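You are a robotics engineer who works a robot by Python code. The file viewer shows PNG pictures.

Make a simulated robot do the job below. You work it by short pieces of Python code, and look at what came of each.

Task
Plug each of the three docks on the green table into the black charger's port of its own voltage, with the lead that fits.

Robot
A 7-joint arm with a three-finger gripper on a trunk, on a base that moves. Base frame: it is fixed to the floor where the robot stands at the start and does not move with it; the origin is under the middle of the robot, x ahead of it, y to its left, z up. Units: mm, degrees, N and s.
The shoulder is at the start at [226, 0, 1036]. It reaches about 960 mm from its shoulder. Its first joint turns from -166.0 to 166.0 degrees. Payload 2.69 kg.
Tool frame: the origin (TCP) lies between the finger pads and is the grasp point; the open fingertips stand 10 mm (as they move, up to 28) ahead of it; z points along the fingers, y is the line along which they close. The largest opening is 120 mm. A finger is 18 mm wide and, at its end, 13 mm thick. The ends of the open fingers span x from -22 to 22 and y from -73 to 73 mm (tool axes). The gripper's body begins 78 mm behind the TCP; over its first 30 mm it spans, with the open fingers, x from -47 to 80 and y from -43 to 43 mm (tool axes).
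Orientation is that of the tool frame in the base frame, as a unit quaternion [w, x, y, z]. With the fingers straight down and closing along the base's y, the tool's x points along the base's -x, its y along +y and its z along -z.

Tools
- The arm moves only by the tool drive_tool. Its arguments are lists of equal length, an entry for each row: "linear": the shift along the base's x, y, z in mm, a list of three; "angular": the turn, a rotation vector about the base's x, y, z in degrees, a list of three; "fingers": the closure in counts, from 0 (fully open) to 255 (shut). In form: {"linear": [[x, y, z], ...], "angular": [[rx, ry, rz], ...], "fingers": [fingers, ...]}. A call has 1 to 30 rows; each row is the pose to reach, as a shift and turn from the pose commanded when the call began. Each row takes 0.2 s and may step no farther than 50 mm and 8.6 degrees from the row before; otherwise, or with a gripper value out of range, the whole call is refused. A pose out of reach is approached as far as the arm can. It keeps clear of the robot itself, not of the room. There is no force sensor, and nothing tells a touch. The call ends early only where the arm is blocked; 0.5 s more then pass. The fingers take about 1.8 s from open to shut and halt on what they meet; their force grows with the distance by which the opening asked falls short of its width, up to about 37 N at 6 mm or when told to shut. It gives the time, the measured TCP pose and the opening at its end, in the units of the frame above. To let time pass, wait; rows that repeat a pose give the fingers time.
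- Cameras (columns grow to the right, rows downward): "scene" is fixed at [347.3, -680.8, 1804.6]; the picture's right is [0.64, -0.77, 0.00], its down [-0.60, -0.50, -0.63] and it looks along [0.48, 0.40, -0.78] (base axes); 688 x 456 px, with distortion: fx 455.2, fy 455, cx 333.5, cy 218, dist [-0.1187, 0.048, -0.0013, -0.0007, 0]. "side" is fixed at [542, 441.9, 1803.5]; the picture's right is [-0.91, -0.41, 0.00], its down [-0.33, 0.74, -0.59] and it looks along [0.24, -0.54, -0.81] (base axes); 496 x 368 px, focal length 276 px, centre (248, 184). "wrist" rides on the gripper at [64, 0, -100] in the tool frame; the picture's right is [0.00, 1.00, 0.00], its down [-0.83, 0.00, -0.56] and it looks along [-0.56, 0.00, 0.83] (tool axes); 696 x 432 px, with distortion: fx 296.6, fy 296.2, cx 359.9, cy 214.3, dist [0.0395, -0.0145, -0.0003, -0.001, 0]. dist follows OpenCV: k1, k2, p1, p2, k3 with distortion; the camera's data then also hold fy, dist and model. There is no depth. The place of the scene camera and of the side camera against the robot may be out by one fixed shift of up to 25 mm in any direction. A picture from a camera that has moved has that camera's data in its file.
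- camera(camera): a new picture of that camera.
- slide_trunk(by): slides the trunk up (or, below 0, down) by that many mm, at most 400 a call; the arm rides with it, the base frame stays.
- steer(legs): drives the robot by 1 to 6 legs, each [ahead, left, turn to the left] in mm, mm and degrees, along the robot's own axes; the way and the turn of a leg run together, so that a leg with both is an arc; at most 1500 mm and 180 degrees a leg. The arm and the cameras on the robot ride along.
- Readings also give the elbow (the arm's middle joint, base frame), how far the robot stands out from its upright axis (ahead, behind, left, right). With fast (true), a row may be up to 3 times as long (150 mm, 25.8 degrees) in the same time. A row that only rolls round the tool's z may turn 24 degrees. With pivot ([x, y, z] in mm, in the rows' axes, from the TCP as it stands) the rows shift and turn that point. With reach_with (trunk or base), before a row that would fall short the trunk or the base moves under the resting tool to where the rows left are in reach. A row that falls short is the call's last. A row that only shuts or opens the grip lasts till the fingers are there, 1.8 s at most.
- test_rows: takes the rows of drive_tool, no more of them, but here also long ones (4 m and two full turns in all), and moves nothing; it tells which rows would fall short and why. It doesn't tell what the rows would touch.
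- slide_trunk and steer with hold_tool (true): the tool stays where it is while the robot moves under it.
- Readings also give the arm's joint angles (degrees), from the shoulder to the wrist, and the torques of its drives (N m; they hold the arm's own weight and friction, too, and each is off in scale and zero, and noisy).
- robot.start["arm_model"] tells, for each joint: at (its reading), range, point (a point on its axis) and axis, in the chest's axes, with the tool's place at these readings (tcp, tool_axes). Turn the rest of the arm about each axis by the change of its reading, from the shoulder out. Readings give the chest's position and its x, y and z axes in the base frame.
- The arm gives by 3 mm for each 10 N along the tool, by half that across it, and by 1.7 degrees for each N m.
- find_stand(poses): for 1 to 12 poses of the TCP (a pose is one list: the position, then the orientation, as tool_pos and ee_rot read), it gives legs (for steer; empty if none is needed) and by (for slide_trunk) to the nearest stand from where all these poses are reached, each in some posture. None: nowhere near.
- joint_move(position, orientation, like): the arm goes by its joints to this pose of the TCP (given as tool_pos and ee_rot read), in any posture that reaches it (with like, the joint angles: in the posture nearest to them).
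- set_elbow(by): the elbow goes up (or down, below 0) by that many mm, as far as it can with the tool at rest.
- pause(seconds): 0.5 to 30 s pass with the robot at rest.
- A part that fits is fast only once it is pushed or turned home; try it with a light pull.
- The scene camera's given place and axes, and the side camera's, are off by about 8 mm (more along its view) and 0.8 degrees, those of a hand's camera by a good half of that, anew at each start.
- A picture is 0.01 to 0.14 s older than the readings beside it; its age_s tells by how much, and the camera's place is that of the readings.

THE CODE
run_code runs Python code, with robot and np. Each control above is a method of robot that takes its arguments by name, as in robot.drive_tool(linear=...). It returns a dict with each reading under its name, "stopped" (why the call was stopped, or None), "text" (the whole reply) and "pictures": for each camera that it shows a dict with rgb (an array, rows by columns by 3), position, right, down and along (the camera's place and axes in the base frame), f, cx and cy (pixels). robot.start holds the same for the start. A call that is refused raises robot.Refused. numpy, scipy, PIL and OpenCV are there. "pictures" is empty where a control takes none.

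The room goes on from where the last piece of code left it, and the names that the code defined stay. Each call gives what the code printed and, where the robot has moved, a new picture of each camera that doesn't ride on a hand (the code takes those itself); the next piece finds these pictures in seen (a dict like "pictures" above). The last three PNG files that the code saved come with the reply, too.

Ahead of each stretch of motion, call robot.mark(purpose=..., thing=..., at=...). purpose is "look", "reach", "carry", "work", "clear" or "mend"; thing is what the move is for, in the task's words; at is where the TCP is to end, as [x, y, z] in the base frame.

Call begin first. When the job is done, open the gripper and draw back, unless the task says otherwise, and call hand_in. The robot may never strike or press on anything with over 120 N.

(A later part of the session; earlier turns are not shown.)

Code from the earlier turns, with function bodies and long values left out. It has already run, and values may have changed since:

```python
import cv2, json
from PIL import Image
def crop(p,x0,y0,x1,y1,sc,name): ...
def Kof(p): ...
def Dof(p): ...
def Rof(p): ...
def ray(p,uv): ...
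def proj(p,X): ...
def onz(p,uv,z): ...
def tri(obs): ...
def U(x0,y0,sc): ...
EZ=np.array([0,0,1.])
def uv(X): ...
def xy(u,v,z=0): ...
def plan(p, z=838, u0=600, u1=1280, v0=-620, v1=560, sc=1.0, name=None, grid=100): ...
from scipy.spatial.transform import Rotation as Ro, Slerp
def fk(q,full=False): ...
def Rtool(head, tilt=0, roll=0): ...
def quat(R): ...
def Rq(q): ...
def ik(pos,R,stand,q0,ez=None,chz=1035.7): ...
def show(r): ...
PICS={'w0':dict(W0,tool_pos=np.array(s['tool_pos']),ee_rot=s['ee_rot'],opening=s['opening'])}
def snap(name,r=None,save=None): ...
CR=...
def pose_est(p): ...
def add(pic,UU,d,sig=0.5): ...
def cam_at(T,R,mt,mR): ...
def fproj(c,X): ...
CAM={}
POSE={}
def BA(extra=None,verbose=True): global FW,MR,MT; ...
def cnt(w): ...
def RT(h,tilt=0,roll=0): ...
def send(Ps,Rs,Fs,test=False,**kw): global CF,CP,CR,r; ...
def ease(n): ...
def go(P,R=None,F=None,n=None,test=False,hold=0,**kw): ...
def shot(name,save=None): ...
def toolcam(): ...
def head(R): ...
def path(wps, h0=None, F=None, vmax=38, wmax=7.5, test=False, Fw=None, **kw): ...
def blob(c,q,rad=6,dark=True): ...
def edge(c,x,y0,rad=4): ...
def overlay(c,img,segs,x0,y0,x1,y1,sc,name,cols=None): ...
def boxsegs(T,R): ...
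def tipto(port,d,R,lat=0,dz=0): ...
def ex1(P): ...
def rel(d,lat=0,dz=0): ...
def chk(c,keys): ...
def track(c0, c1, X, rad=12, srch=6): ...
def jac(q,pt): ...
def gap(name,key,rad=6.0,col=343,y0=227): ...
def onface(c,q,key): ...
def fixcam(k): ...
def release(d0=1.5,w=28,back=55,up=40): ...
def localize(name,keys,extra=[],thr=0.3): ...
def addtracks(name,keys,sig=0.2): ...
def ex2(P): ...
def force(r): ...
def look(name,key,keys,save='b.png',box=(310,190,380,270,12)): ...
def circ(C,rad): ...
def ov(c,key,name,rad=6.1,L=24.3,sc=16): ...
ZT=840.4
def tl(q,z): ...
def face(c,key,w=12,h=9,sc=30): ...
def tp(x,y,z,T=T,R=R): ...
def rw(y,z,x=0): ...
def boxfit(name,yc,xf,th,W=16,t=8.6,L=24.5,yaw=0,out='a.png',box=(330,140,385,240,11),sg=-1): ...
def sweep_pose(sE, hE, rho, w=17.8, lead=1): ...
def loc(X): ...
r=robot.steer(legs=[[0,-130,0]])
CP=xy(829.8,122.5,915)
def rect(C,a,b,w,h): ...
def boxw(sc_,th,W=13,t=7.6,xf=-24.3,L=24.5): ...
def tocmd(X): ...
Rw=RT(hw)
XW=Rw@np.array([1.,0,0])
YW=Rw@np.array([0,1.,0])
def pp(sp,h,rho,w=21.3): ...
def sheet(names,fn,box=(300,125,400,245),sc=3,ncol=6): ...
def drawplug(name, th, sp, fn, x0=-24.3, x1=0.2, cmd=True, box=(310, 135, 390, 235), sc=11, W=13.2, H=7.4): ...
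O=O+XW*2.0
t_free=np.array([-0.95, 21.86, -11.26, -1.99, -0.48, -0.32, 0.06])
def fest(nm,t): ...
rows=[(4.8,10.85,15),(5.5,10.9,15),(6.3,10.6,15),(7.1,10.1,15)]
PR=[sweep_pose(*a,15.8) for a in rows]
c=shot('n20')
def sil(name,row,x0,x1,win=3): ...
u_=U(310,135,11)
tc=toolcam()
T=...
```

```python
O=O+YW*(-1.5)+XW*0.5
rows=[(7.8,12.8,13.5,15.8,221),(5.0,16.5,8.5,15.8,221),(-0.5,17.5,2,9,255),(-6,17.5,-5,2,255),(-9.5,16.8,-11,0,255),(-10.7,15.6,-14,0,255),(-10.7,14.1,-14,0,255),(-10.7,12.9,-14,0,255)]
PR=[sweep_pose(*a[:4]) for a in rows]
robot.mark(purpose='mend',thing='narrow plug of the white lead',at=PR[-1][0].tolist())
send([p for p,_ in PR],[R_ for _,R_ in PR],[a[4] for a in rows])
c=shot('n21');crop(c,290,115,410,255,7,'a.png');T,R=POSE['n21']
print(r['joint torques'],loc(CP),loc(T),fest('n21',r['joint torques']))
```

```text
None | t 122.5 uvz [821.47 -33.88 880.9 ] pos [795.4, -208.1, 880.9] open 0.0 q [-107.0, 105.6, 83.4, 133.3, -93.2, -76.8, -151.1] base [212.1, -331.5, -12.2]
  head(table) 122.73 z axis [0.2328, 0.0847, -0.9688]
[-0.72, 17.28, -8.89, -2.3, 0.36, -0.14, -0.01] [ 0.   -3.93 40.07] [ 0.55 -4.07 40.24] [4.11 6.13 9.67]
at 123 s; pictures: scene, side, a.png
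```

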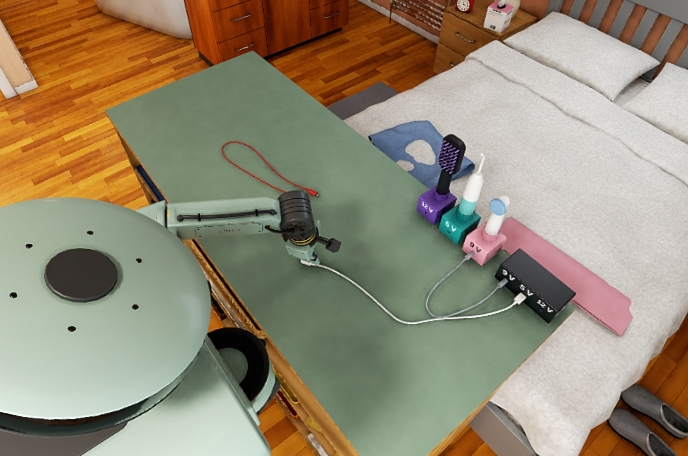

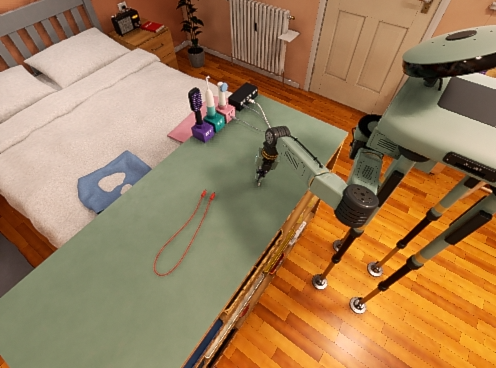

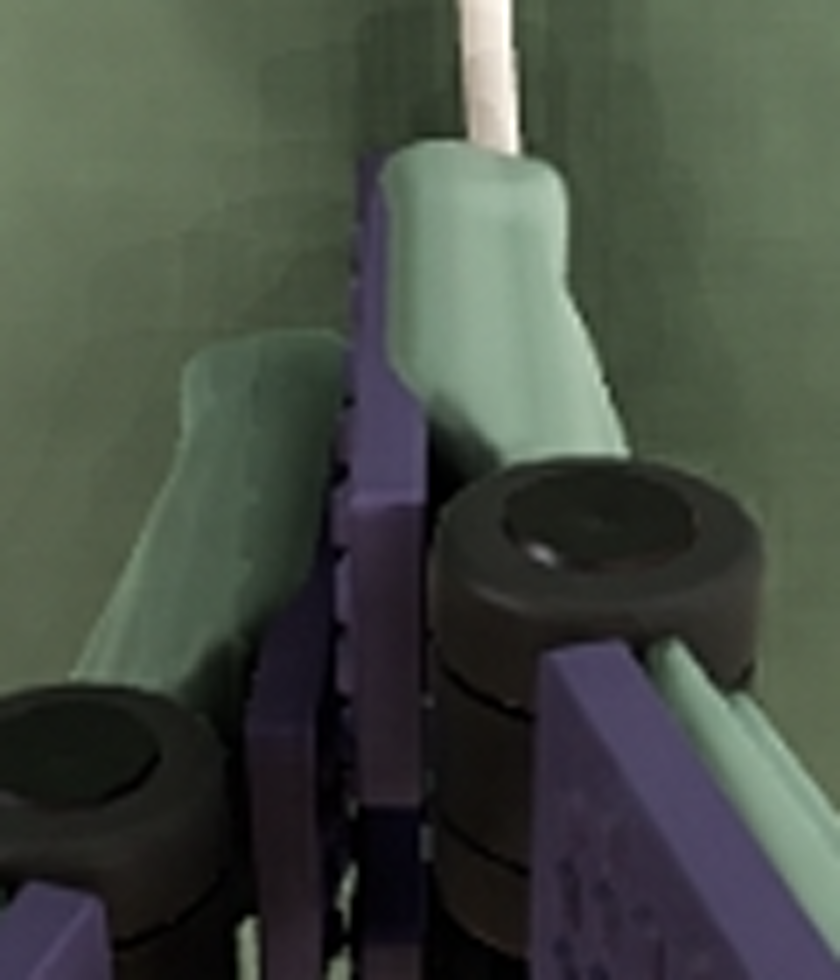

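```python
tq21=np.array(r['joint torques'])
print(robot.camera(camera='wrist').get('joint torques'))
rows=[(-10.0,12.7,-14),(-8.6,12.55,-14),(-7.1,12.45,-14),(-5.7,12.4,-14)]
PR=[sweep_pose(*a,0) for a in rows]
robot.mark(purpose='work',thing='narrow plug of the white lead',at=PR[-1][0].tolist())
send([p for p,_ in PR],[R_ for _,R_ in PR],[255]*len(PR))
c=shot('n22');crop(c,290,115,410,255,7,'a.png');T,R=POSE['n22']
print(r['joint torques'],loc(CP),loc(T))
t_free0=t_free.copy();t_free=tq21;print('dF',fest('n22',r['joint torques']));t_free=t_free0
def cordpos(nm,rows_=(60,80,100,115,125,133),z=5.0):
    c=CAM[nm];im=c['rgb'].astype(float);out=[]
    for y in rows_:
        g=im[y,290:400].min(1);k=np.argmax(cv2.blur(g[None],(5,1))[0]);xs=np.arange(max(k-7,0),min(k+8,110));w=np.clip(g[xs]-0.5*(g[xs].max()+g[xs].min()),0,None)
        out.append(loc(onz(c,(290+xs@w/w.sum(),y),ZT+z))[:2])
    return np.round(out,1).tolist()
for nm in ['n20','n21','n22']: print(nm,cordpos(nm))
```

```text
None
None | t 123.6 uvz [815.53 -37.12 881.4 ] pos [788.9, -210.0, 881.4] open 0.0 q [-107.6, 105.6, 83.0, 134.3, -93.2, -76.9, -151.5] base [212.1, -331.5, -12.2]
  head(table) 122.74 z axis [0.2339, 0.0864, -0.9684]
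[-1.34, 17.26, -7.38, -1.97, 0.12, -0.01, -0.09] [ 0.    1.07 39.57] [ 0.34  1.42 40.11]
dF [0.54 0.98 4.18]
n20 [[52.7, -5.5], [45.4, -5.8], [37.6, -5.9], [31.2, -5.5], [26.8, -5.0], [23.1, -4.8]]
n21 [[52.2, -4.8], [44.5, -5.4], [36.3, -5.5], [29.8, -5.3], [25.2, -4.8], [21.5, -4.4]]
n22 [[51.8, -2.7], [44.1, -2.9], [35.9, -2.7], [29.4, -2.4], [24.8, -2.0], [21.1, -1.2]]
at 124 s; pictures: scene, side, a.png
```

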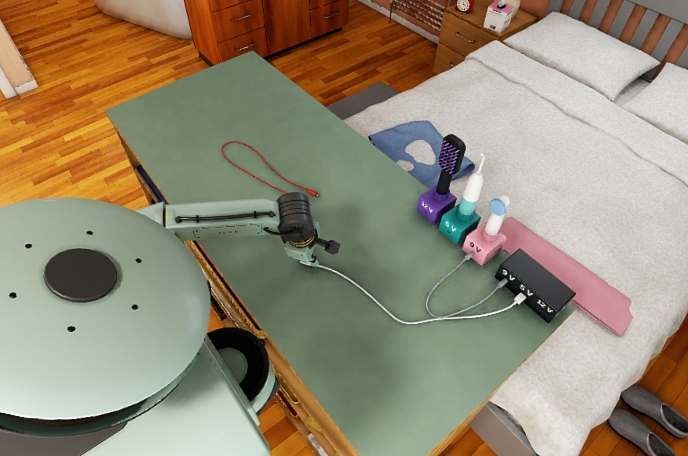

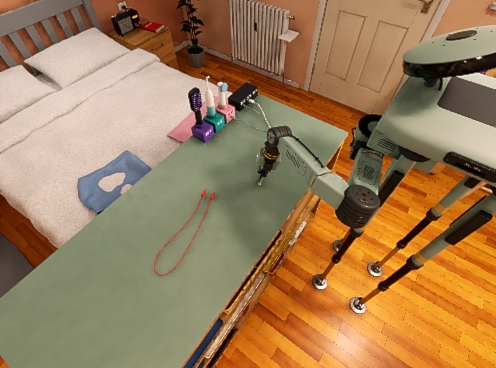

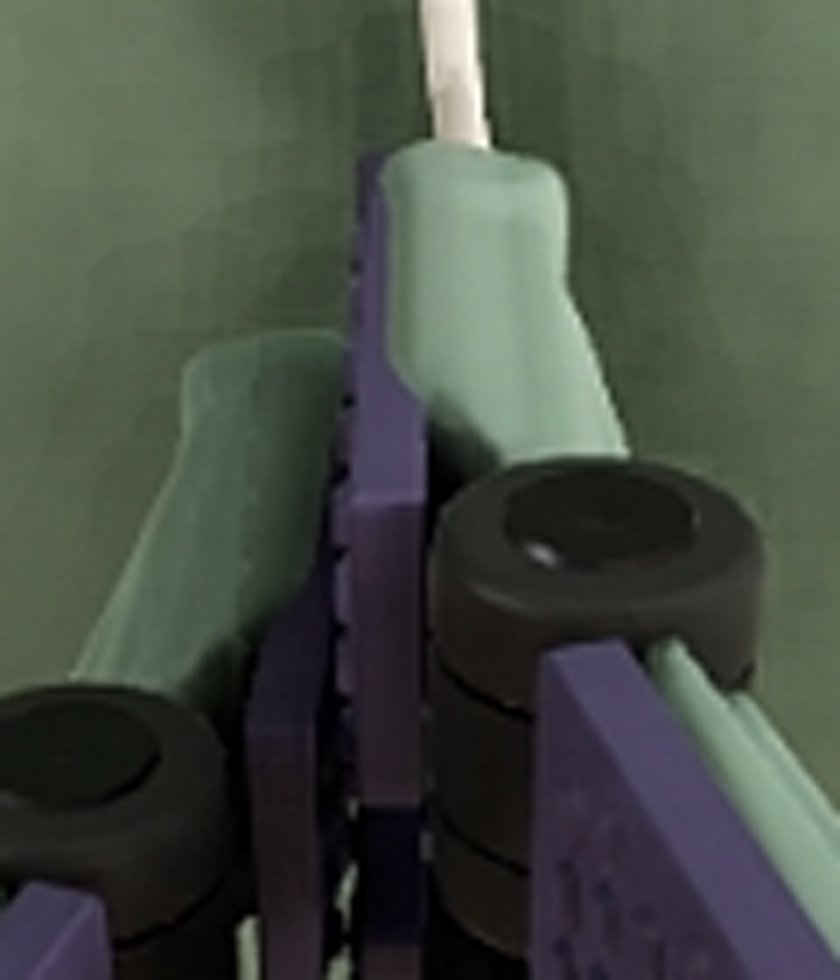

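```python
def poseK(sK,hK,rho,w,c_=4.6):
    Rr=Ro.from_rotvec(-XW*np.radians(rho)).as_matrix()@Rw
    return O+YW*sK+EZ*hK-Rr@np.array([0,w/2+c_,26.5-0.155*c_]),Rr
K0=loc(CP+CR@np.array([0,4.6,25.79]));print(K0)
def Dtop(th): 
    t=np.radians(th);return -1.5+1.5*t+10.97*np.sin(t-np.radians(24.2)),3+10.97*np.cos(t-np.radians(24.2))
seq=[(28,-11,0.9),(34,-6,0.75),(40,-1,0.55),(46,4,0.35),(52,7,0.2),(59,8,0.2),(66,8,0.2),(71,8,0.2)]
s0=Dtop(24)[0];PR=[];Fs=[];sprev=K0[1];pp=(24,-14)
for th,rho,dl in seq:
    ds=Dtop(th)[0]-Dtop(pp[0])[0]+1.5*np.radians(th-pp[0]+rho-pp[1])
    sprev+=ds*(1 if th<=52 else 0.7);pp=(th,rho);h=Dtop(th)[1]-dl+0.4
    print(th,round(sprev,2),round(h,2));PR.append(poseK(sprev,h,rho,0));Fs.append(255)
sK,hK=sprev,h
for w,f in [(4.5,255),(4.5,245),(9,245),(9,235),(13.5,235),(13.5,224),(13.5,224)]:
    PR.append(poseK(sK,hK,8,w));Fs.append(f)
robot.mark(purpose='work',thing='narrow plug of the white lead',at=PR[-1][0].tolist())
send([p for p,_ in PR],[R_ for _,R_ in PR],Fs)
c=shot('n23');crop(c,310,135,390,235,11,'a.png');T,R=POSE['n23']
print(r['joint torques'],loc(CP),loc(T),cordpos('n23'))
crop(c,200,60,520,330,3,'b.png')
```

```text
[ 0.   -0.7  13.43]
28 0.35 13.45
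34 1.94 13.46
40 3.5 13.41
46 5.03 13.24
52 6.47 12.9
59 7.54 12.21
66 8.54 11.38
71 9.2 10.71
None | t 127.5 uvz [822.25 -33.2  874.3 ] pos [796.3, -207.6, 874.3] open 14.8 q [-96.5, 104.9, 88.5, 116.6, -110.0, -89.3, -142.0] base [212.1, -331.5, -12.2]
  head(table) 122.72 z axis [-0.125, -0.0469, -0.9911]
[-0.59, 21.55, -11.09, -1.74, -0.19, -0.14, -0.03] [-0.   -5.63 34.67] [ 0.6  -5.69 34.2 ] [[52.6, 4.9], [45.2, 5.4], [37.3, 5.9], [30.9, 6.3], [26.4, 6.7], [22.7, 7.1]]
at 128 s; pictures: scene, side, a.png, b.png
```

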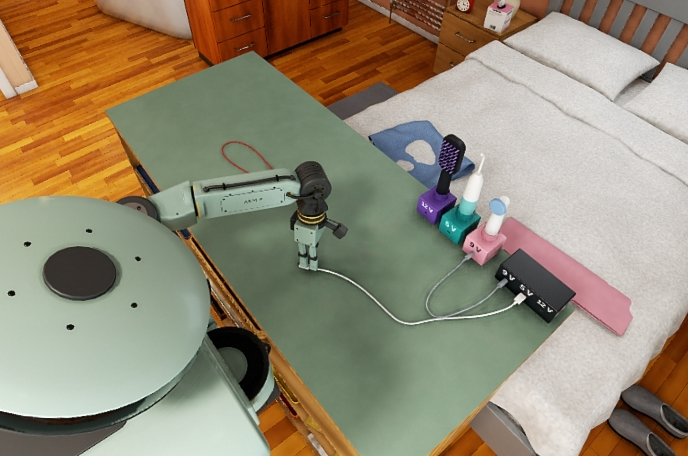

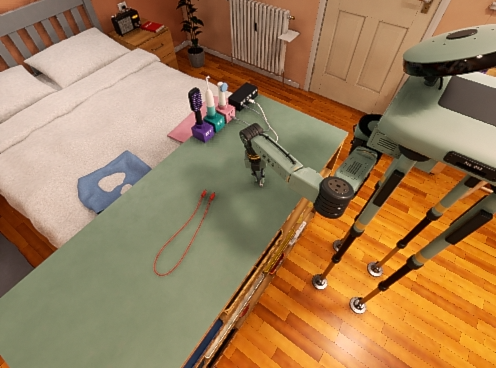

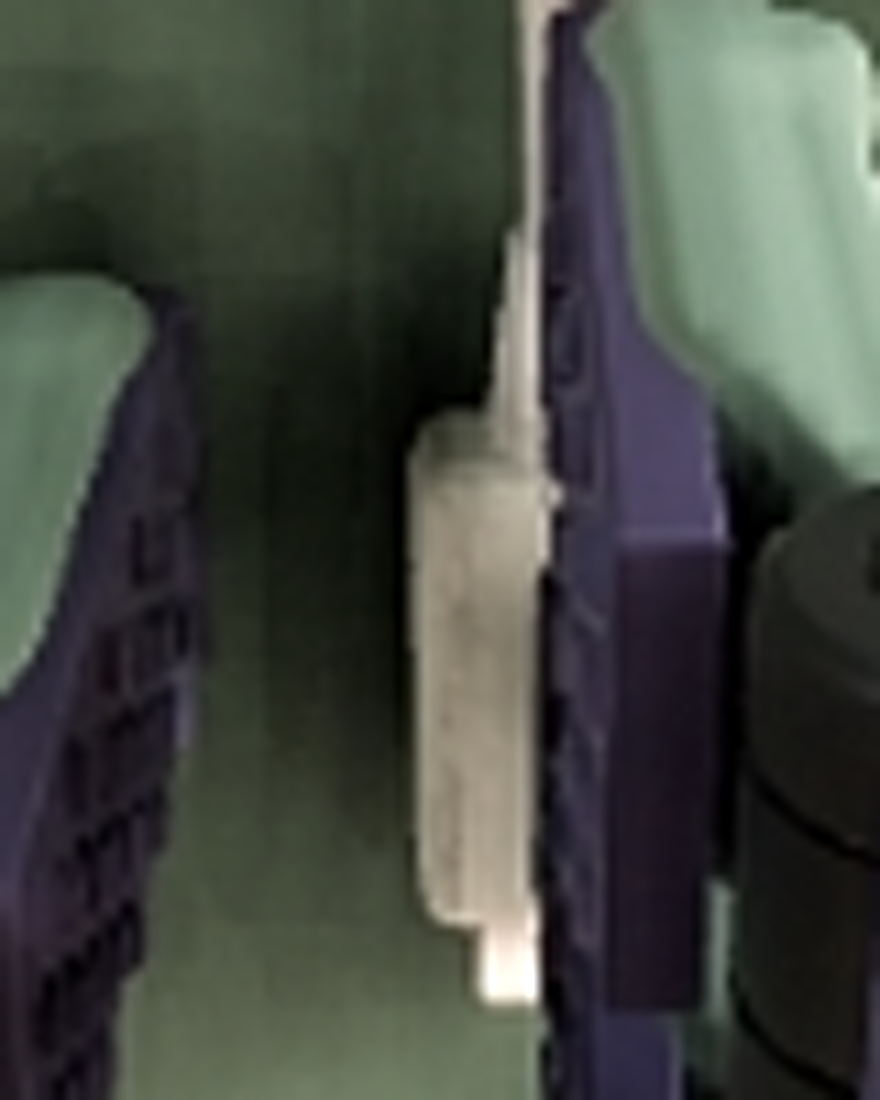

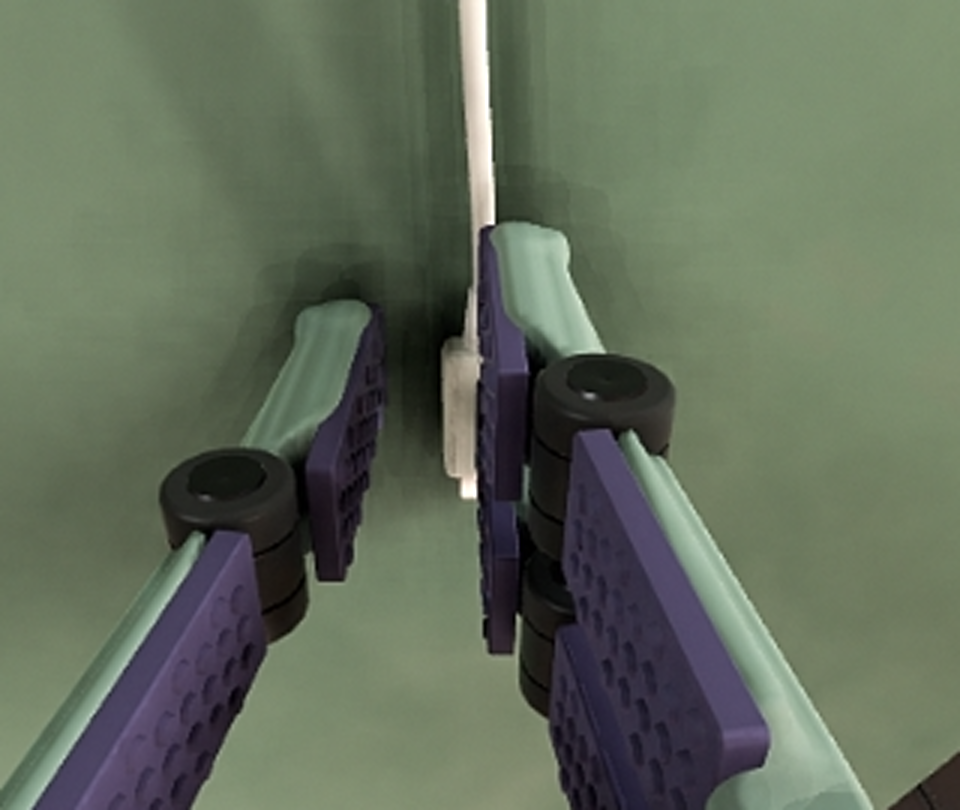

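```python
rows=[(4.6,9.2,7),(4.6,8.95,5),(4.9,8.85,4),(6.3,8.85,4),(8.0,8.85,4),(9.7,8.85,4)]
PR=[poseK(*a,13.4,0) for a in rows]
robot.mark(purpose='work',thing='narrow plug of the white lead',at=PR[-1][0].tolist())
send([p for p,_ in PR],[R_ for _,R_ in PR],[226]*len(PR))
c=shot('n24');crop(c,310,135,390,235,11,'a.png');T,R=POSE['n24']
print(r['joint torques'],loc(CP),loc(T),cordpos('n24'))
```

```text
None | t 129.0 uvz [817.32 -36.42 875.3 ] pos [790.8, -209.7, 875.3] open 13.7 q [-99.2, 105.2, 87.1, 120.9, -107.4, -86.9, -143.9] base [212.1, -331.5, -12.2]
  head(table) 122.85 z axis [-0.0609, -0.0211, -0.9979]
[-1.07, 20.46, -10.69, -1.97, -0.18, -0.06, -0.08] [ 0.    1.17 34.82] [ 0.35  0.93 35.15] [[52.3, 4.8], [44.9, 5.1], [37.0, 5.8], [30.6, 6.4], [26.1, 6.6], [22.4, 7.1]]
at 129 s; pictures: scene, side, a.png
```

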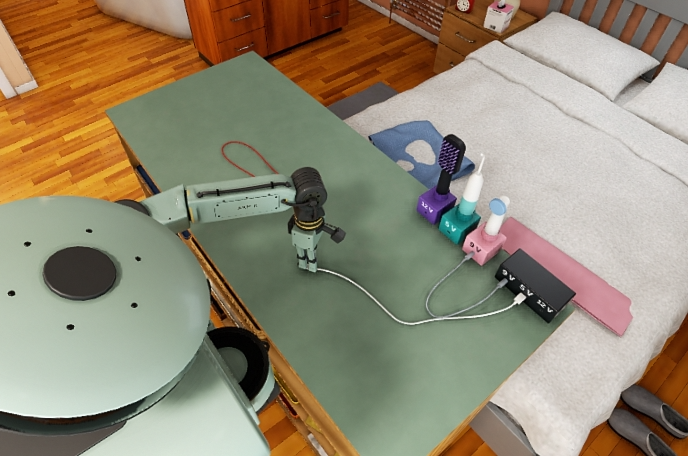

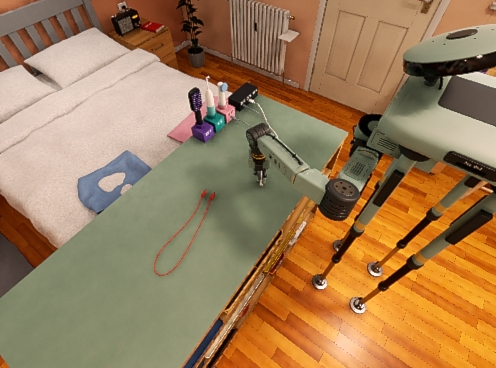

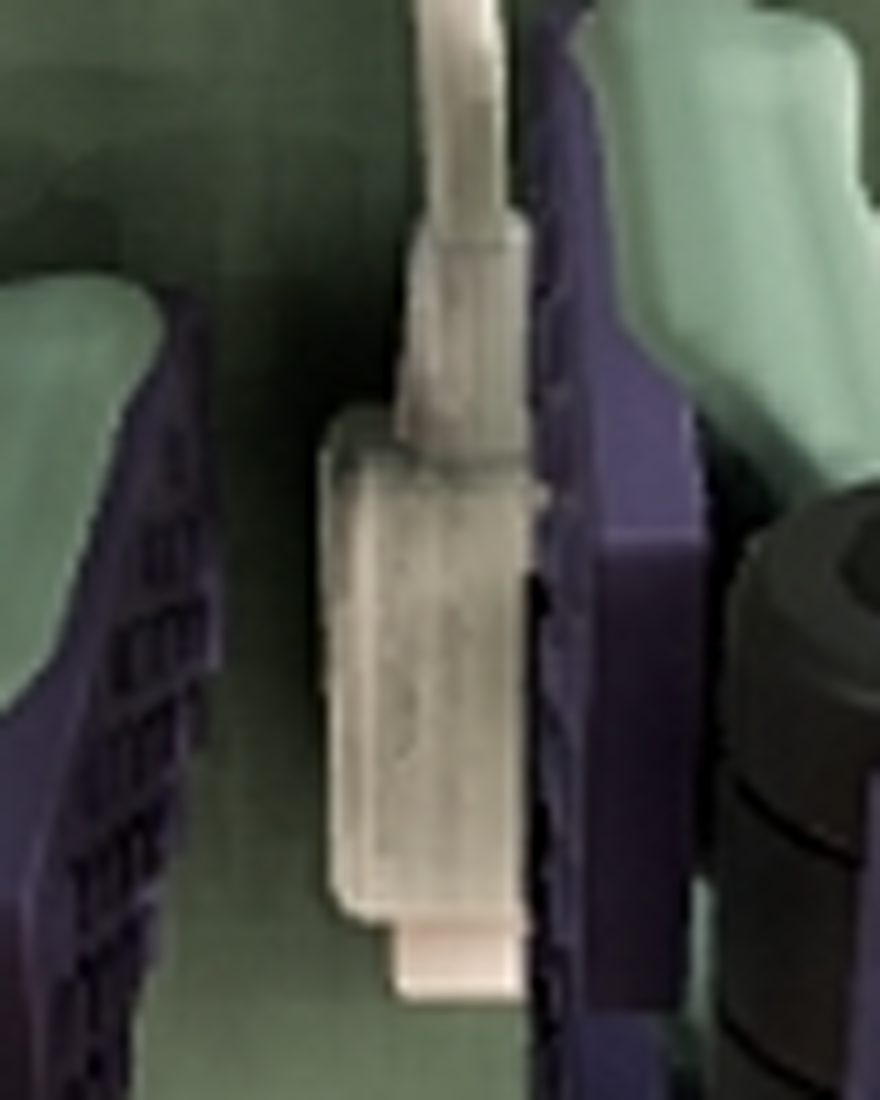

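```python
for k in ['a3','a4','u7','u8','u9','u10','u11','u12','u13','u14','u15','u16','u18','n12','n19','n23','n24']: print(k,PICS[k]['opening'],end='; ')
ims=[]
for k in ['u13','u14','u16','n24']:
    ims.append(cv2.resize(CAM[k]['rgb'][160:240,318:372],None,fx=10,fy=10,interpolation=cv2.INTER_CUBIC))
Image.fromarray(np.vstack([np.hstack(ims[:2]),np.hstack(ims[2:])])).save('a.png')
np.set_printoptions(linewidth=200)
for k,rows_ in [('u16',(165,178,200,225)),('u14',(170,185,205,230)),('n24',(150,166,195,222))]:
    for y in rows_: print(k,y,CAM[k]['rgb'][y-1:y+2,322:366].mean((0,2)).round().astype(int))
```

```text
a3 12.3; a4 12.3; u7 17.8; u8 17.8; u9 17.3; u10 17.3; u11 17.3; u12 16.7; u13 18.2; u14 18.2; u15 17.4; u16 17.4; u18 17.4; n12 17.4; n19 15.8; n23 14.8; n24 13.7; u16 165 [ 96  75  50  20  15  99 102 100  99 103 102 102 104 102 101  95 196 228 186 163 167 164 158 138 112  63 115 108 104 102 105 105 104 105 105 106 107 117  23  58  67  68  66  83]
u16 178 [ 37  29  26  18   5  41 122 110 106 104 103 103 104 103 102 122 151 168 174 179 176 177 176 171 158 157 136 123  96  91  92  93  94  95  95  95  95  96  89  53  36  47  47  57]
u16 200 [ 61  64  57  42  66 153 154 143 141 140 141 147 151 151 165 181 185 192 192 189 190 190 192 198 195 187 174 174 176 172 163 157 163 163 159 147 142 121  67  70  50  59  56  58]
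u16 225 [101 102  99  98  93 110 178 178 185 186 187 185 184 185 185 187 190 195 198 193 193 194 195 196 194 183 176 170 172 176 160 165 171 176 172 169 174 177  70  75  74  88  56  64]
u14 170 [ 36  28  20  12   4   5   5   5   4   5   5   4   5   1  30  88 126 126 151 168 171 173 170 169 173 179 117  12  17  19  19  18  17  16  15  15  14  13  14  18  12  23  47  61]
u14 185 [ 39  34  22   3  37 144 126 124 124 124 124 126 128 130 114  98 116 107 115 126 139 149 130 132 127 125 115 109 122 120 121 116 113 115 118 124 130 138 111   4   0  39  67  57]
u14 205 [ 29  14  16  13  13 132 149 128 132 132 129 123 147 151 151 152 153 153 153 155 161 159 153 152 154 154 148 137 132 121 126 128 122 116 119 124 122 117 114  19  22  29  37  44]
u14 230 [ 59  58  54  52  51  48  40  35  49  68  77  78 142 144 146 149 148 147 147 143 140 133 134 136 136 137 132 124 124 125 128 128 123 121 167  56  54  33  31  40  31  35  21  15]
n24 150 [ 47  48  48  49  51  52  53  54  55  57  59  57  53  53  55  52  50  49  49  47  45  51  51  52  48  34  60 133 123 100 103 105 113 135  40  32  41  37  55  61  76  74  73 115]
n24 166 [ 92  90  62  36  35  27  21  25  29  27  24  22  19  12  10   8   8   8   7   7   7   7   7   2  35 113 129 147 130 135 138 126 137 136 143 119  46  56  39  50  60  74  79  78]
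n24 195 [ 34  29  24  35  33  38  44  61  40  33  31  29  26  23  19  15   6  54 132 137 151 169 141 133 129 130 142 141 126 121 134 128 121 118 126  78  11  59  66  53  57  49  26  27]
n24 222 [ 30  62  78  84  72  74  74  73  74  73  74  72  73  73  74  73  73  72  70  72  73  73  68  99 184 188 190 193 193 195 200 204 204 208 223 146  27  24  27  30  53  28  27  28]
at 129 s; pictures: a.png
```

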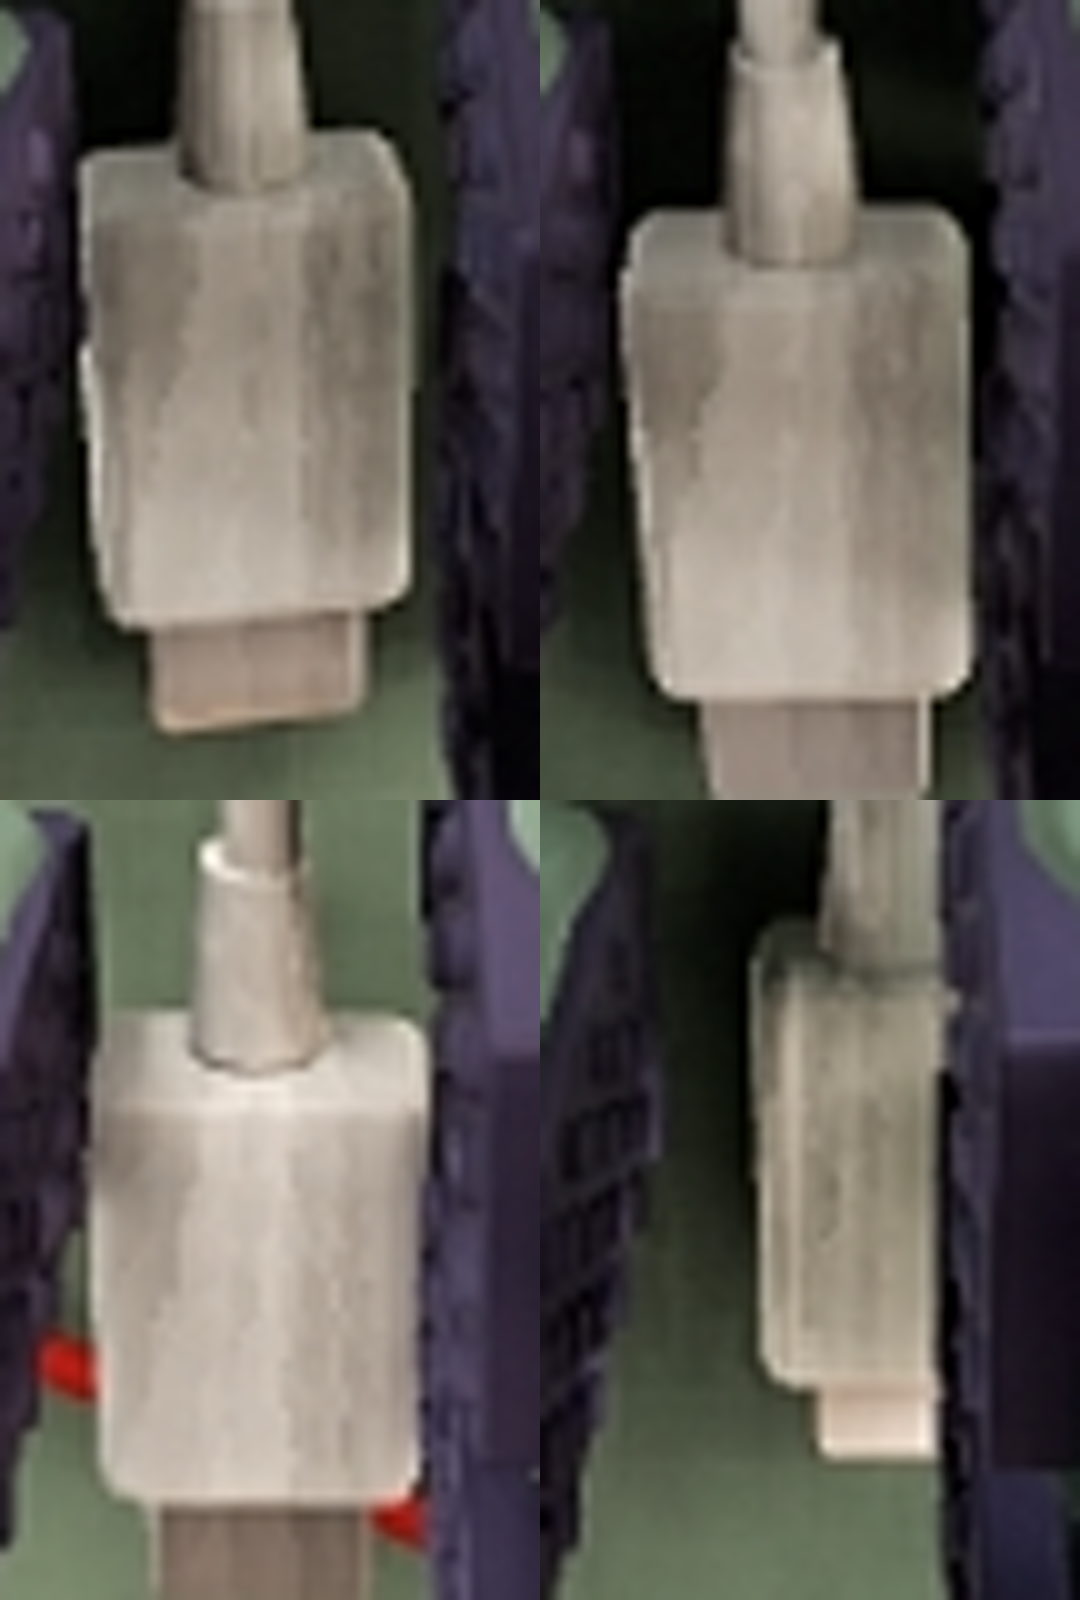

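```python
def drawrb(name,th,sc_,hc,fn=None,x0=-24.0,x1=0.5,yaw=0,box=(325,160,375,235),sc=14,W=13.6,H=7.8,rr=1.9,ret=False):
    c=CAM[name];im=cv2.resize(c['rgb'][box[1]:box[3],box[0]:box[2]],None,fx=sc,fy=sc,interpolation=cv2.INTER_CUBIC).copy()
    t=np.radians(th)
    for x,W_,H_,r_ in ((x0,W,H,rr),(x1,W,H,rr),(x0-7.3,8.4,2.6,1.2)):
        pts=[]
        for k,(sa,sb) in enumerate([(1,1),(-1,1),(-1,-1),(1,-1)]):
            for a_ in np.radians(np.linspace(0,90,5)+90*k):
                a=sa*(H_/2-r_)+r_*np.cos(a_);b=sb*(W_/2-r_)+r_*np.sin(a_)
                X=O+XW*x+YW*(sc_+yaw*x+a*np.cos(t)+b*np.sin(t))+EZ*(hc-a*np.sin(t)+b*np.cos(t))
                pts.append((fproj(c,X)+.5-box[:2])*sc-.5)
        cv2.polylines(im,[np.round(pts).astype(np.int32)],True,(255,0,0),1)
    if ret: return im
    Image.fromarray(im).save(fn)
Image.fromarray(np.hstack([drawrb('n23',90,7.0,3.9,ret=True),drawrb('n23',68,7.0,5.6,ret=True)])).save('a.png')
Image.fromarray(np.hstack([drawrb('n24',90,7.0,3.9,ret=True),drawrb('n24',82,7.0,4.6,ret=True)])).save('b.png')
```

```text
at 129 s; pictures: a.png, b.png
```

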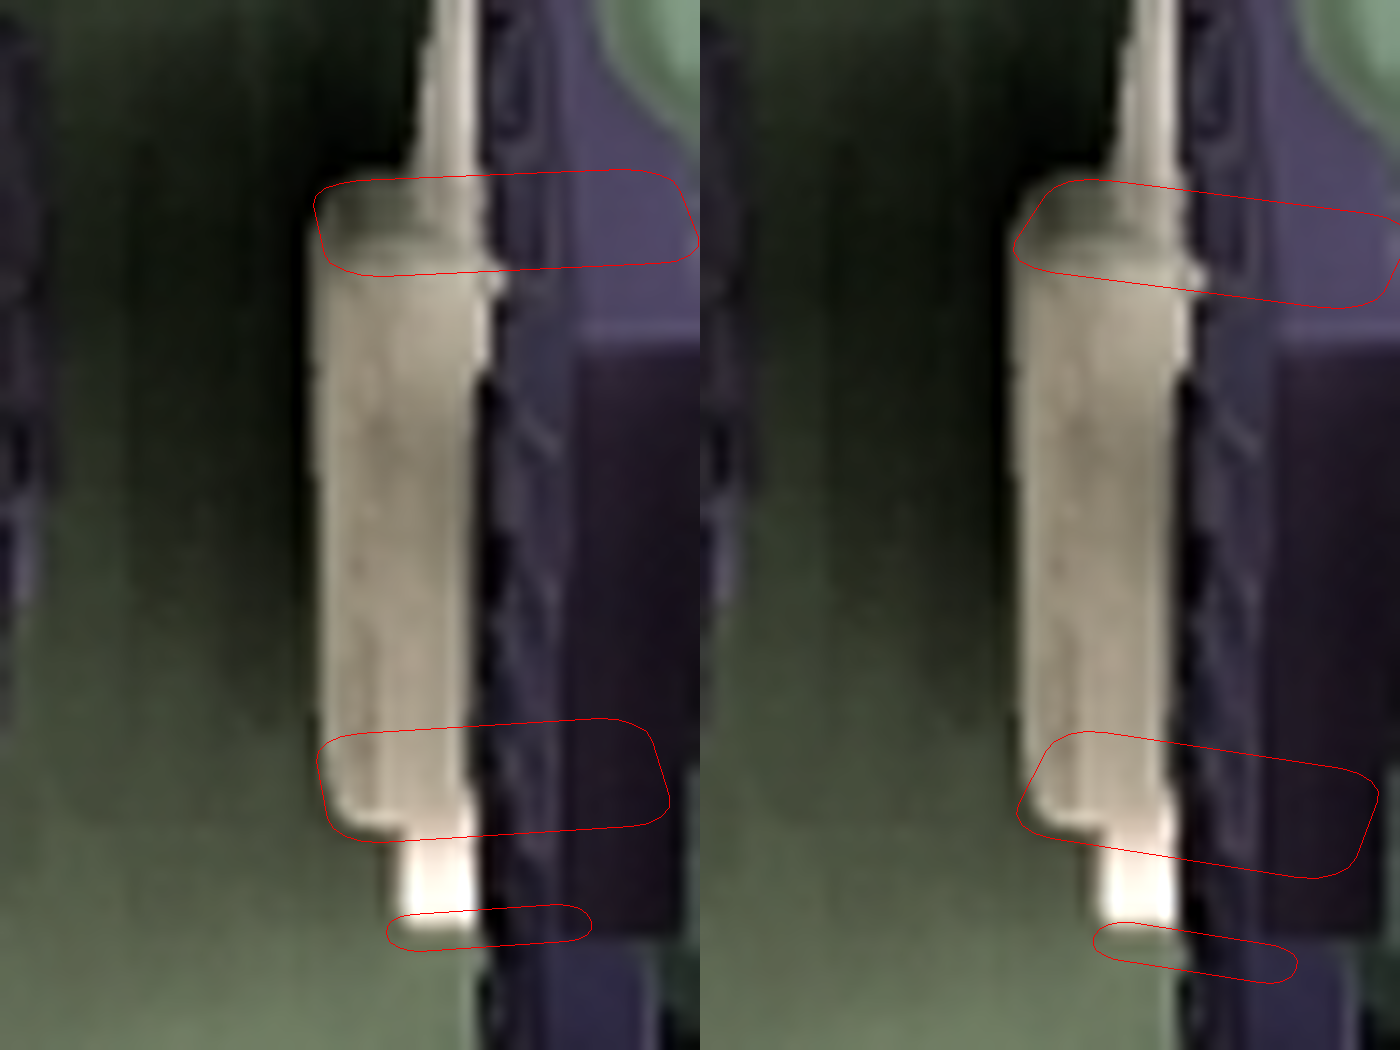

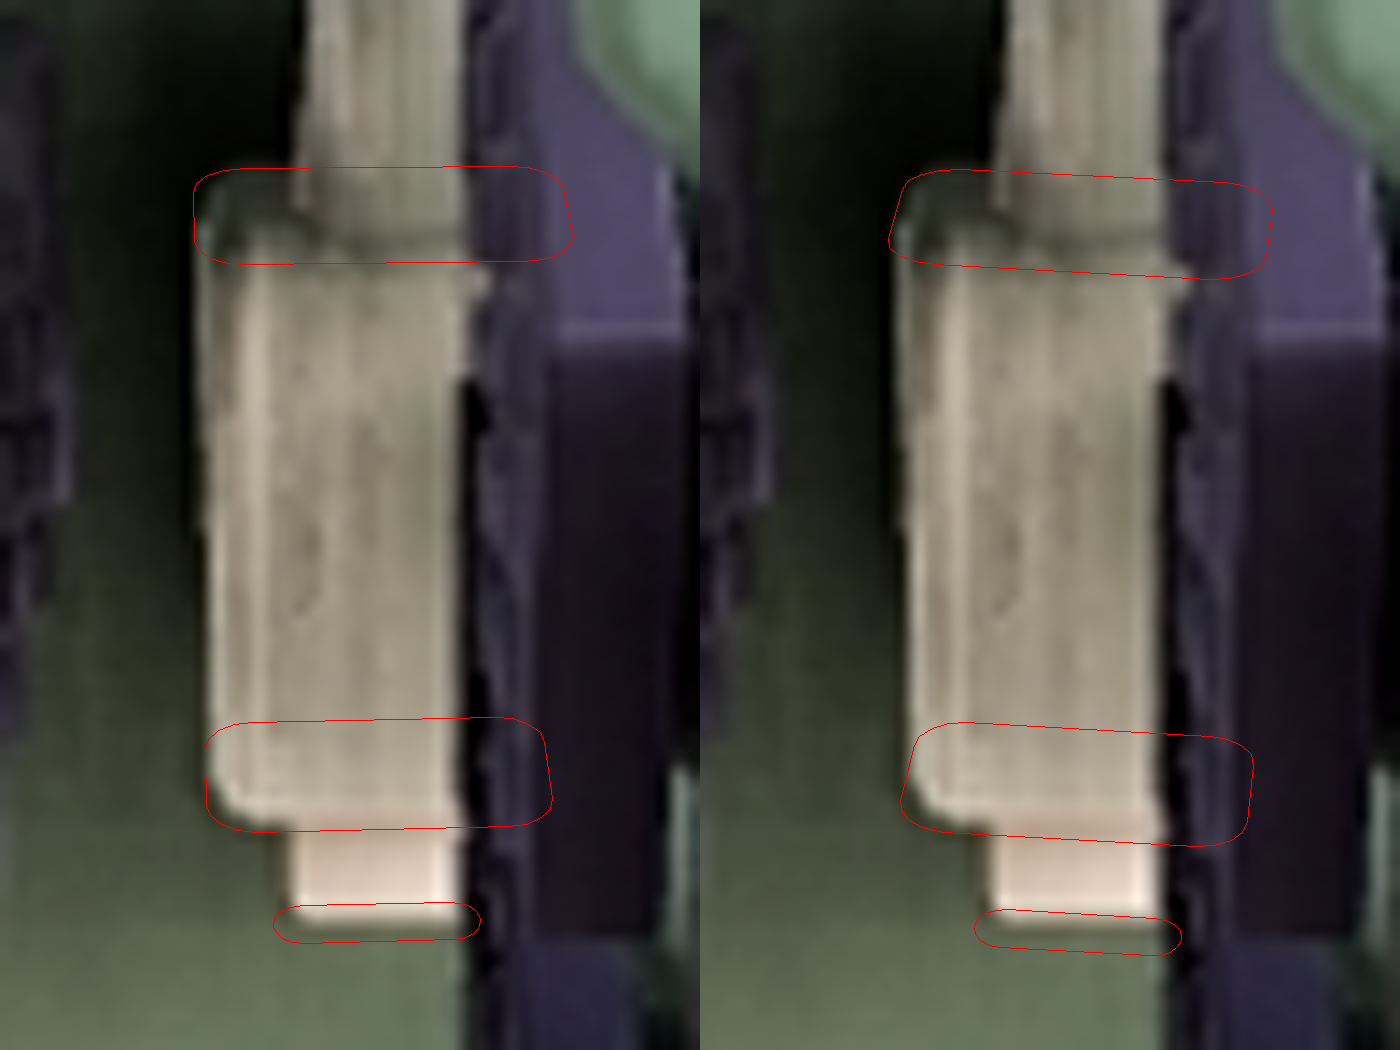

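```python
def hedge(nm,xs,y0,win=3):
    im=(CAM[nm]['rgb'].astype(float)/255)**2.2;g=im.mean(2);out=[]
    for x in xs:
        col=g[y0-win:y0+win+1,x];hi=col[:2].mean();lo=col[-2:].mean()
        out.append(y0-win-.5+np.sum((col-lo)/(hi-lo)))
    return np.array(out)
for nm,xs,y0 in [('n23',range(354,359),226),('n24',range(347,357),225),('u14',range(337,356),241),('u16',range(335,354),241),('u13',range(335,352),232)]:
    y=hedge(nm,xs,y0);T,R=POSE[nm]
    print(nm,np.round(y,2),'slope %.3f'%np.polyfit(list(xs),y,1)[0],'rho %.1f'%np.degrees(np.arcsin(R[2,1])))
for nm in ['n23','n24']:
  for th in (90,85,80,70):
    t=np.radians(th);q=[fproj(CAM[nm],O+XW*-31+YW*(7+b*np.sin(t))+EZ*(4.5+b*np.cos(t))) for b in(-3,3)];print(nm,th,round((q[1][1]-q[0][1])/(q[1][0]-q[0][0]),3))
for nm in ['n23','n24']:
    T,R=POSE[nm]
    for row in (185,200,210):
        e=sil(nm,row,347.3 if nm=='n23' else 339.3,358)[0];print(nm,row,loc(onz(CAM[nm],(e,row),ZT+4)))
```

```text
n23 [225.32 225.48 225.44 225.37 225.48] slope 0.021 rho 7.7
n24 [225.43 225.32 225.25 225.26 225.15 225.17 225.13 225.15 225.09 225.03] slope -0.037 rho 3.8
u14 [239.72 239.71 239.67 239.69 239.72 239.7  239.71 239.69 239.56 239.46 239.47 239.46 239.37 239.38 239.38 239.42 239.37 239.39 239.32] slope -0.025 rho 0.1
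u16 [240.03 239.87 239.53 238.64 239.8  240.33 240.59 240.6  240.13 239.85 240.04 238.17 239.15 239.64 239.21 239.82 239.35 239.56 239.12] slope -0.035 rho -0.2
u13 [233.64 232.95 232.59 232.48 232.34 232.23 232.03 231.81 231.81 231.58 231.35 231.18 230.98 230.93 230.82 230.52 230.48] slope -0.174 rho 11.0
n23 90 -0.066
n23 85 -0.014
n23 80 0.037
n23 70 0.141
n24 90 -0.023
n24 85 0.028
n24 80 0.079
n24 70 0.187
n23 185 [-4.65  0.22  4.  ]
n23 200 [-13.68   0.19   4.  ]
n23 210 [-20.04   0.16   4.  ]
n24 185 [-5.22  1.66  4.  ]
n24 200 [-14.26   0.52   4.  ]
n24 210 [-20.64   0.4    4.  ]
at 129 s; pictures: none, as the robot has not moved
```

```python
def poseC(s,h,rho,x=0.7):
    Rr=Ro.from_rotvec(-XW*np.radians(rho)).as_matrix()@Rw
    return O+XW*x+YW*s+EZ*h-Rr@np.array([0,0,26.5]),Rr
rows=[(3.9,8.9,3),(6.0,9.0,1.5),(7.3,8.2,0.3),(7.3,5.0,0),(7.3,2.4,0),(7.3,1.9,0)]
PR=[poseC(*a) for a in rows]
robot.mark(purpose='reach',thing='narrow plug of the white lead',at=PR[-1][0].tolist())
send([p for p,_ in PR]+[PR[-1][0]],[R_ for _,R_ in PR]+[PR[-1][1]],[215]*len(PR)+[255])
c=shot('n25');crop(c,310,135,390,245,10,'a.png');T,R=POSE['n25']
print(r['joint torques'],loc(CP),loc(T))
```

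```text
None | t 131.2 uvz [812.52 -41.15 868.  ] pos [785.1, -213.3, 868.0] open 8.5 q [-101.3, 104.8, 86.9, 125.1, -103.7, -84.2, -146.3] base [212.1, -331.5, -12.2]
  head(table) 122.82 z axis [0.0006, 0.0044, -1.0]
[-0.99, 19.84, -10.59, -1.86, -0.08, -0.09, -0.04] [ 0.7  7.3 28.4] [ 1.62  6.95 27.75]
at 131 s; pictures: scene, side, a.png
```

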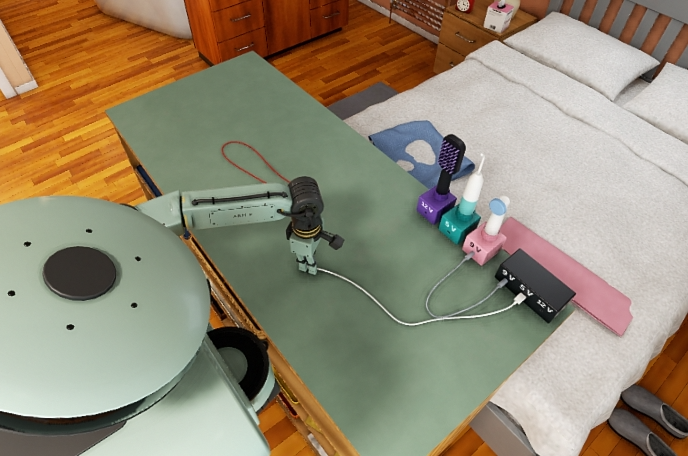

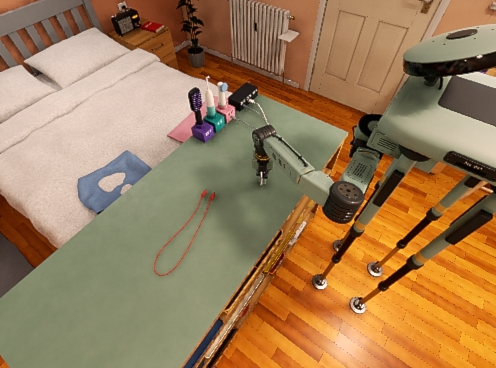

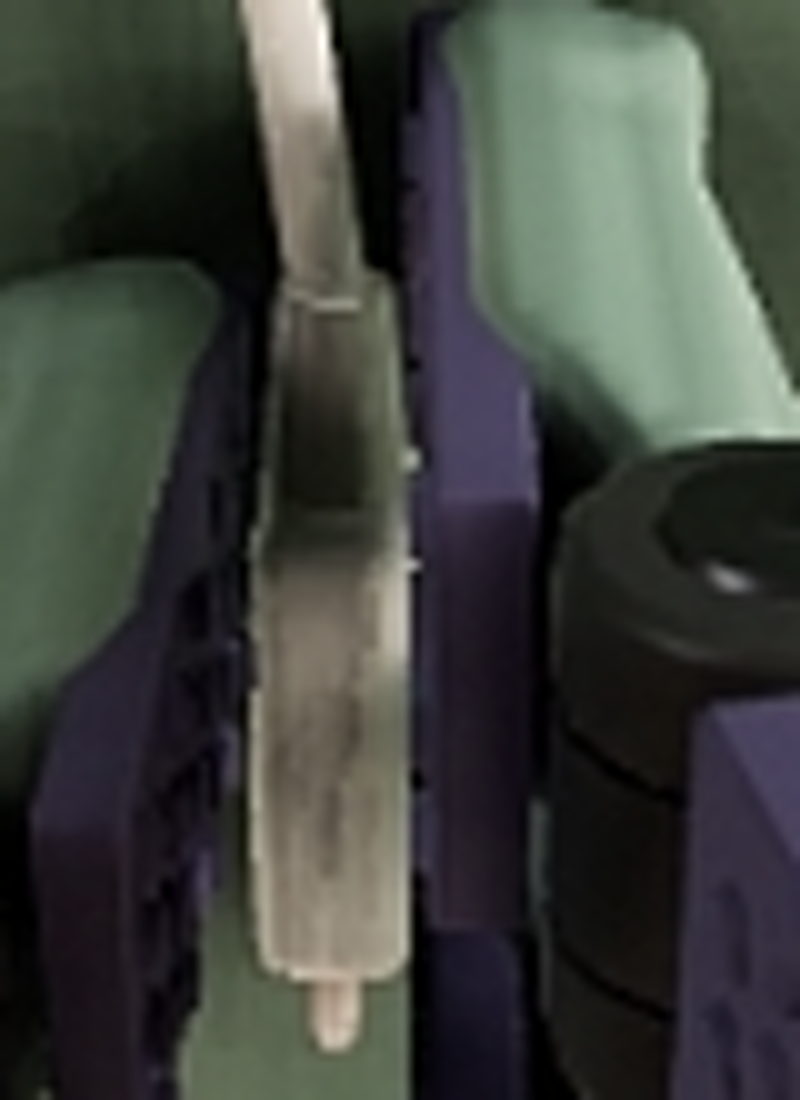

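```python
c=CAM['n25'];u_=U(310,135,10)
print(loc(onz(c,u_(335,978),ZT+13.3)),loc(onz(c,u_(335,1045),ZT+10.5)))
fx=loc(onz(c,u_(335,978),ZT+13.3))[0]
O=O+YW*10.8+XW*(fx+23.6)
print(loc(CP))
x0=loc(CP)[0]
rows=[(2.85,0.4,0,12.7),(2.85,4.5,0,12.7),(2.85,12,0,12.7),(2.3,16.5,-2,12.7)]
PR=[sweep_pose(*a) for a in rows];PR=[(p+XW*x0*k,R_) for (p,R_),k in zip(PR,(1,1,0.6,0))]
PR[0]=(CP.copy(),CR.copy())
robot.mark(purpose='mend',thing='narrow plug of the white lead',at=PR[-1][0].tolist())
send([p for p,_ in PR],[R_ for _,R_ in PR],[228]*len(PR))
c=shot('n26');T,R=POSE['n26'];print(loc(CP),loc(T))
drawrb('n26',0,-3.9,6.8,'a.png',x0=-23.6,box=(320,140,380,225),sc=12)
```

```text
[-22.11   7.01  13.3 ] [-28.69   6.81  10.5 ]
[-0.79 -3.5  28.4 ]
None | t 132.7 uvz [812.72 -42.54 884.4 ] pos [785.0, -214.7, 884.4] open 12.9 q [-102.4, 105.6, 84.2, 126.1, -104.2, -84.3, -146.8] base [212.1, -331.5, -12.2]
  head(table) 122.76 z axis [0.0335, 0.0132, -0.9993]
[ 0.   -3.07 44.7 ] [ 0.82 -3.56 44.71]
at 133 s; pictures: scene, side, a.png
```

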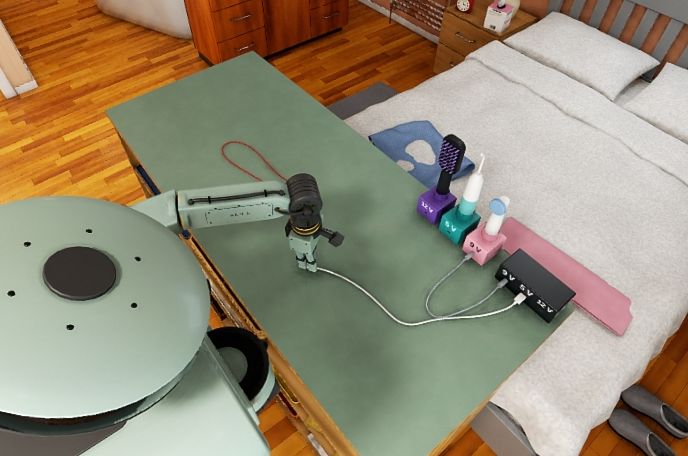

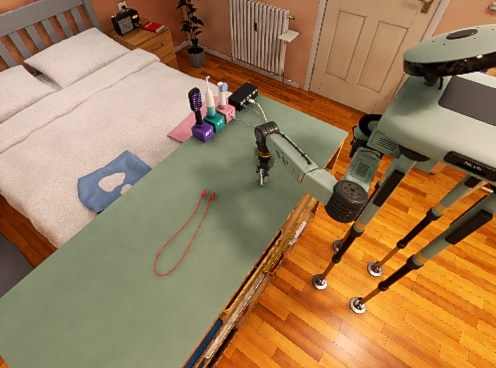

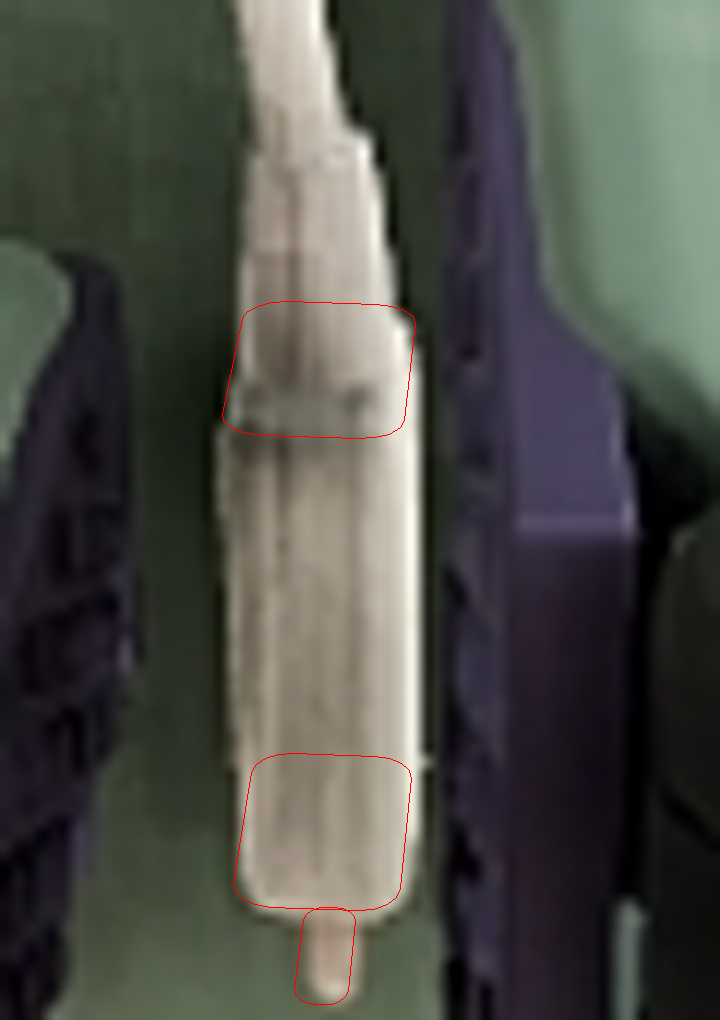

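```python
rows=[(-2.0,17.3,-6,7,255),(-6.5,17.3,-10.5,1,255),(-9.7,16.4,-13.3,0,255),(-10.7,15.0,-14,0,255),(-10.7,13.6,-14,0,255),(-10.7,12.9,-14,0,255),(-10.0,12.7,-14,0,255),(-8.6,12.55,-14,0,255),(-7.1,12.45,-14,0,255),(-5.7,12.4,-14,0,255)]
PR=[sweep_pose(*a[:4]) for a in rows];Fs=[255]*len(PR)
for s_,h_,rho in [(0.35,13.45,-11),(1.94,13.46,-6),(3.5,13.41,-1),(5.03,13.24,4),(6.47,12.9,7),(7.54,12.21,8),(8.54,11.38,8),(9.2,10.71,8)]:
    PR.append(poseK(s_,h_,rho,0));Fs.append(255)
for w,f in [(4.5,255),(4.5,245),(9,245),(9,235),(11,235),(11,224),(11,224)]:
    PR.append(poseK(9.2,10.71,8,w));Fs.append(f)
print(loc(PR[-1][0]+PR[-1][1]@np.array([0,7.4,26.5])))
for a in [(7.4,9.4,9),(8.6,9.15,10.3),(9.8,9.05,11)]:
    PR.append(poseK(*a,14.8,0));Fs.append(224)
robot.mark(purpose='work',thing='narrow plug of the white lead',at=PR[-1][0].tolist())
send([p for p,_ in PR],[R_ for _,R_ in PR],Fs)
c=shot('n27');crop(c,310,135,390,235,11,'a.png');T,R=POSE['n27']
print(r['joint torques'],loc(CP),loc(T),cordpos('n27'))
```

```text
[-0.    6.63  9.63]
None | t 139.6 uvz [812.01 -41.16 873.5 ] pos [784.6, -213.2, 873.5] open 14.9 q [-96.4, 105.2, 88.6, 116.6, -112.8, -91.1, -142.1] base [212.1, -331.5, -12.2]
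  head(table) 122.74 z axis [-0.1757, -0.0646, -0.9823]
[-0.58, 20.7, -10.43, -1.55, -0.47, -0.29, 0.03] [-0.   -2.52 33.65] [ 0.52 -3.15 33.35] [[52.6, 2.5], [45.3, 3.3], [37.4, 4.4], [31.0, 5.2], [26.6, 5.6], [22.9, 6.0]]
at 140 s; pictures: scene, side, a.png
```

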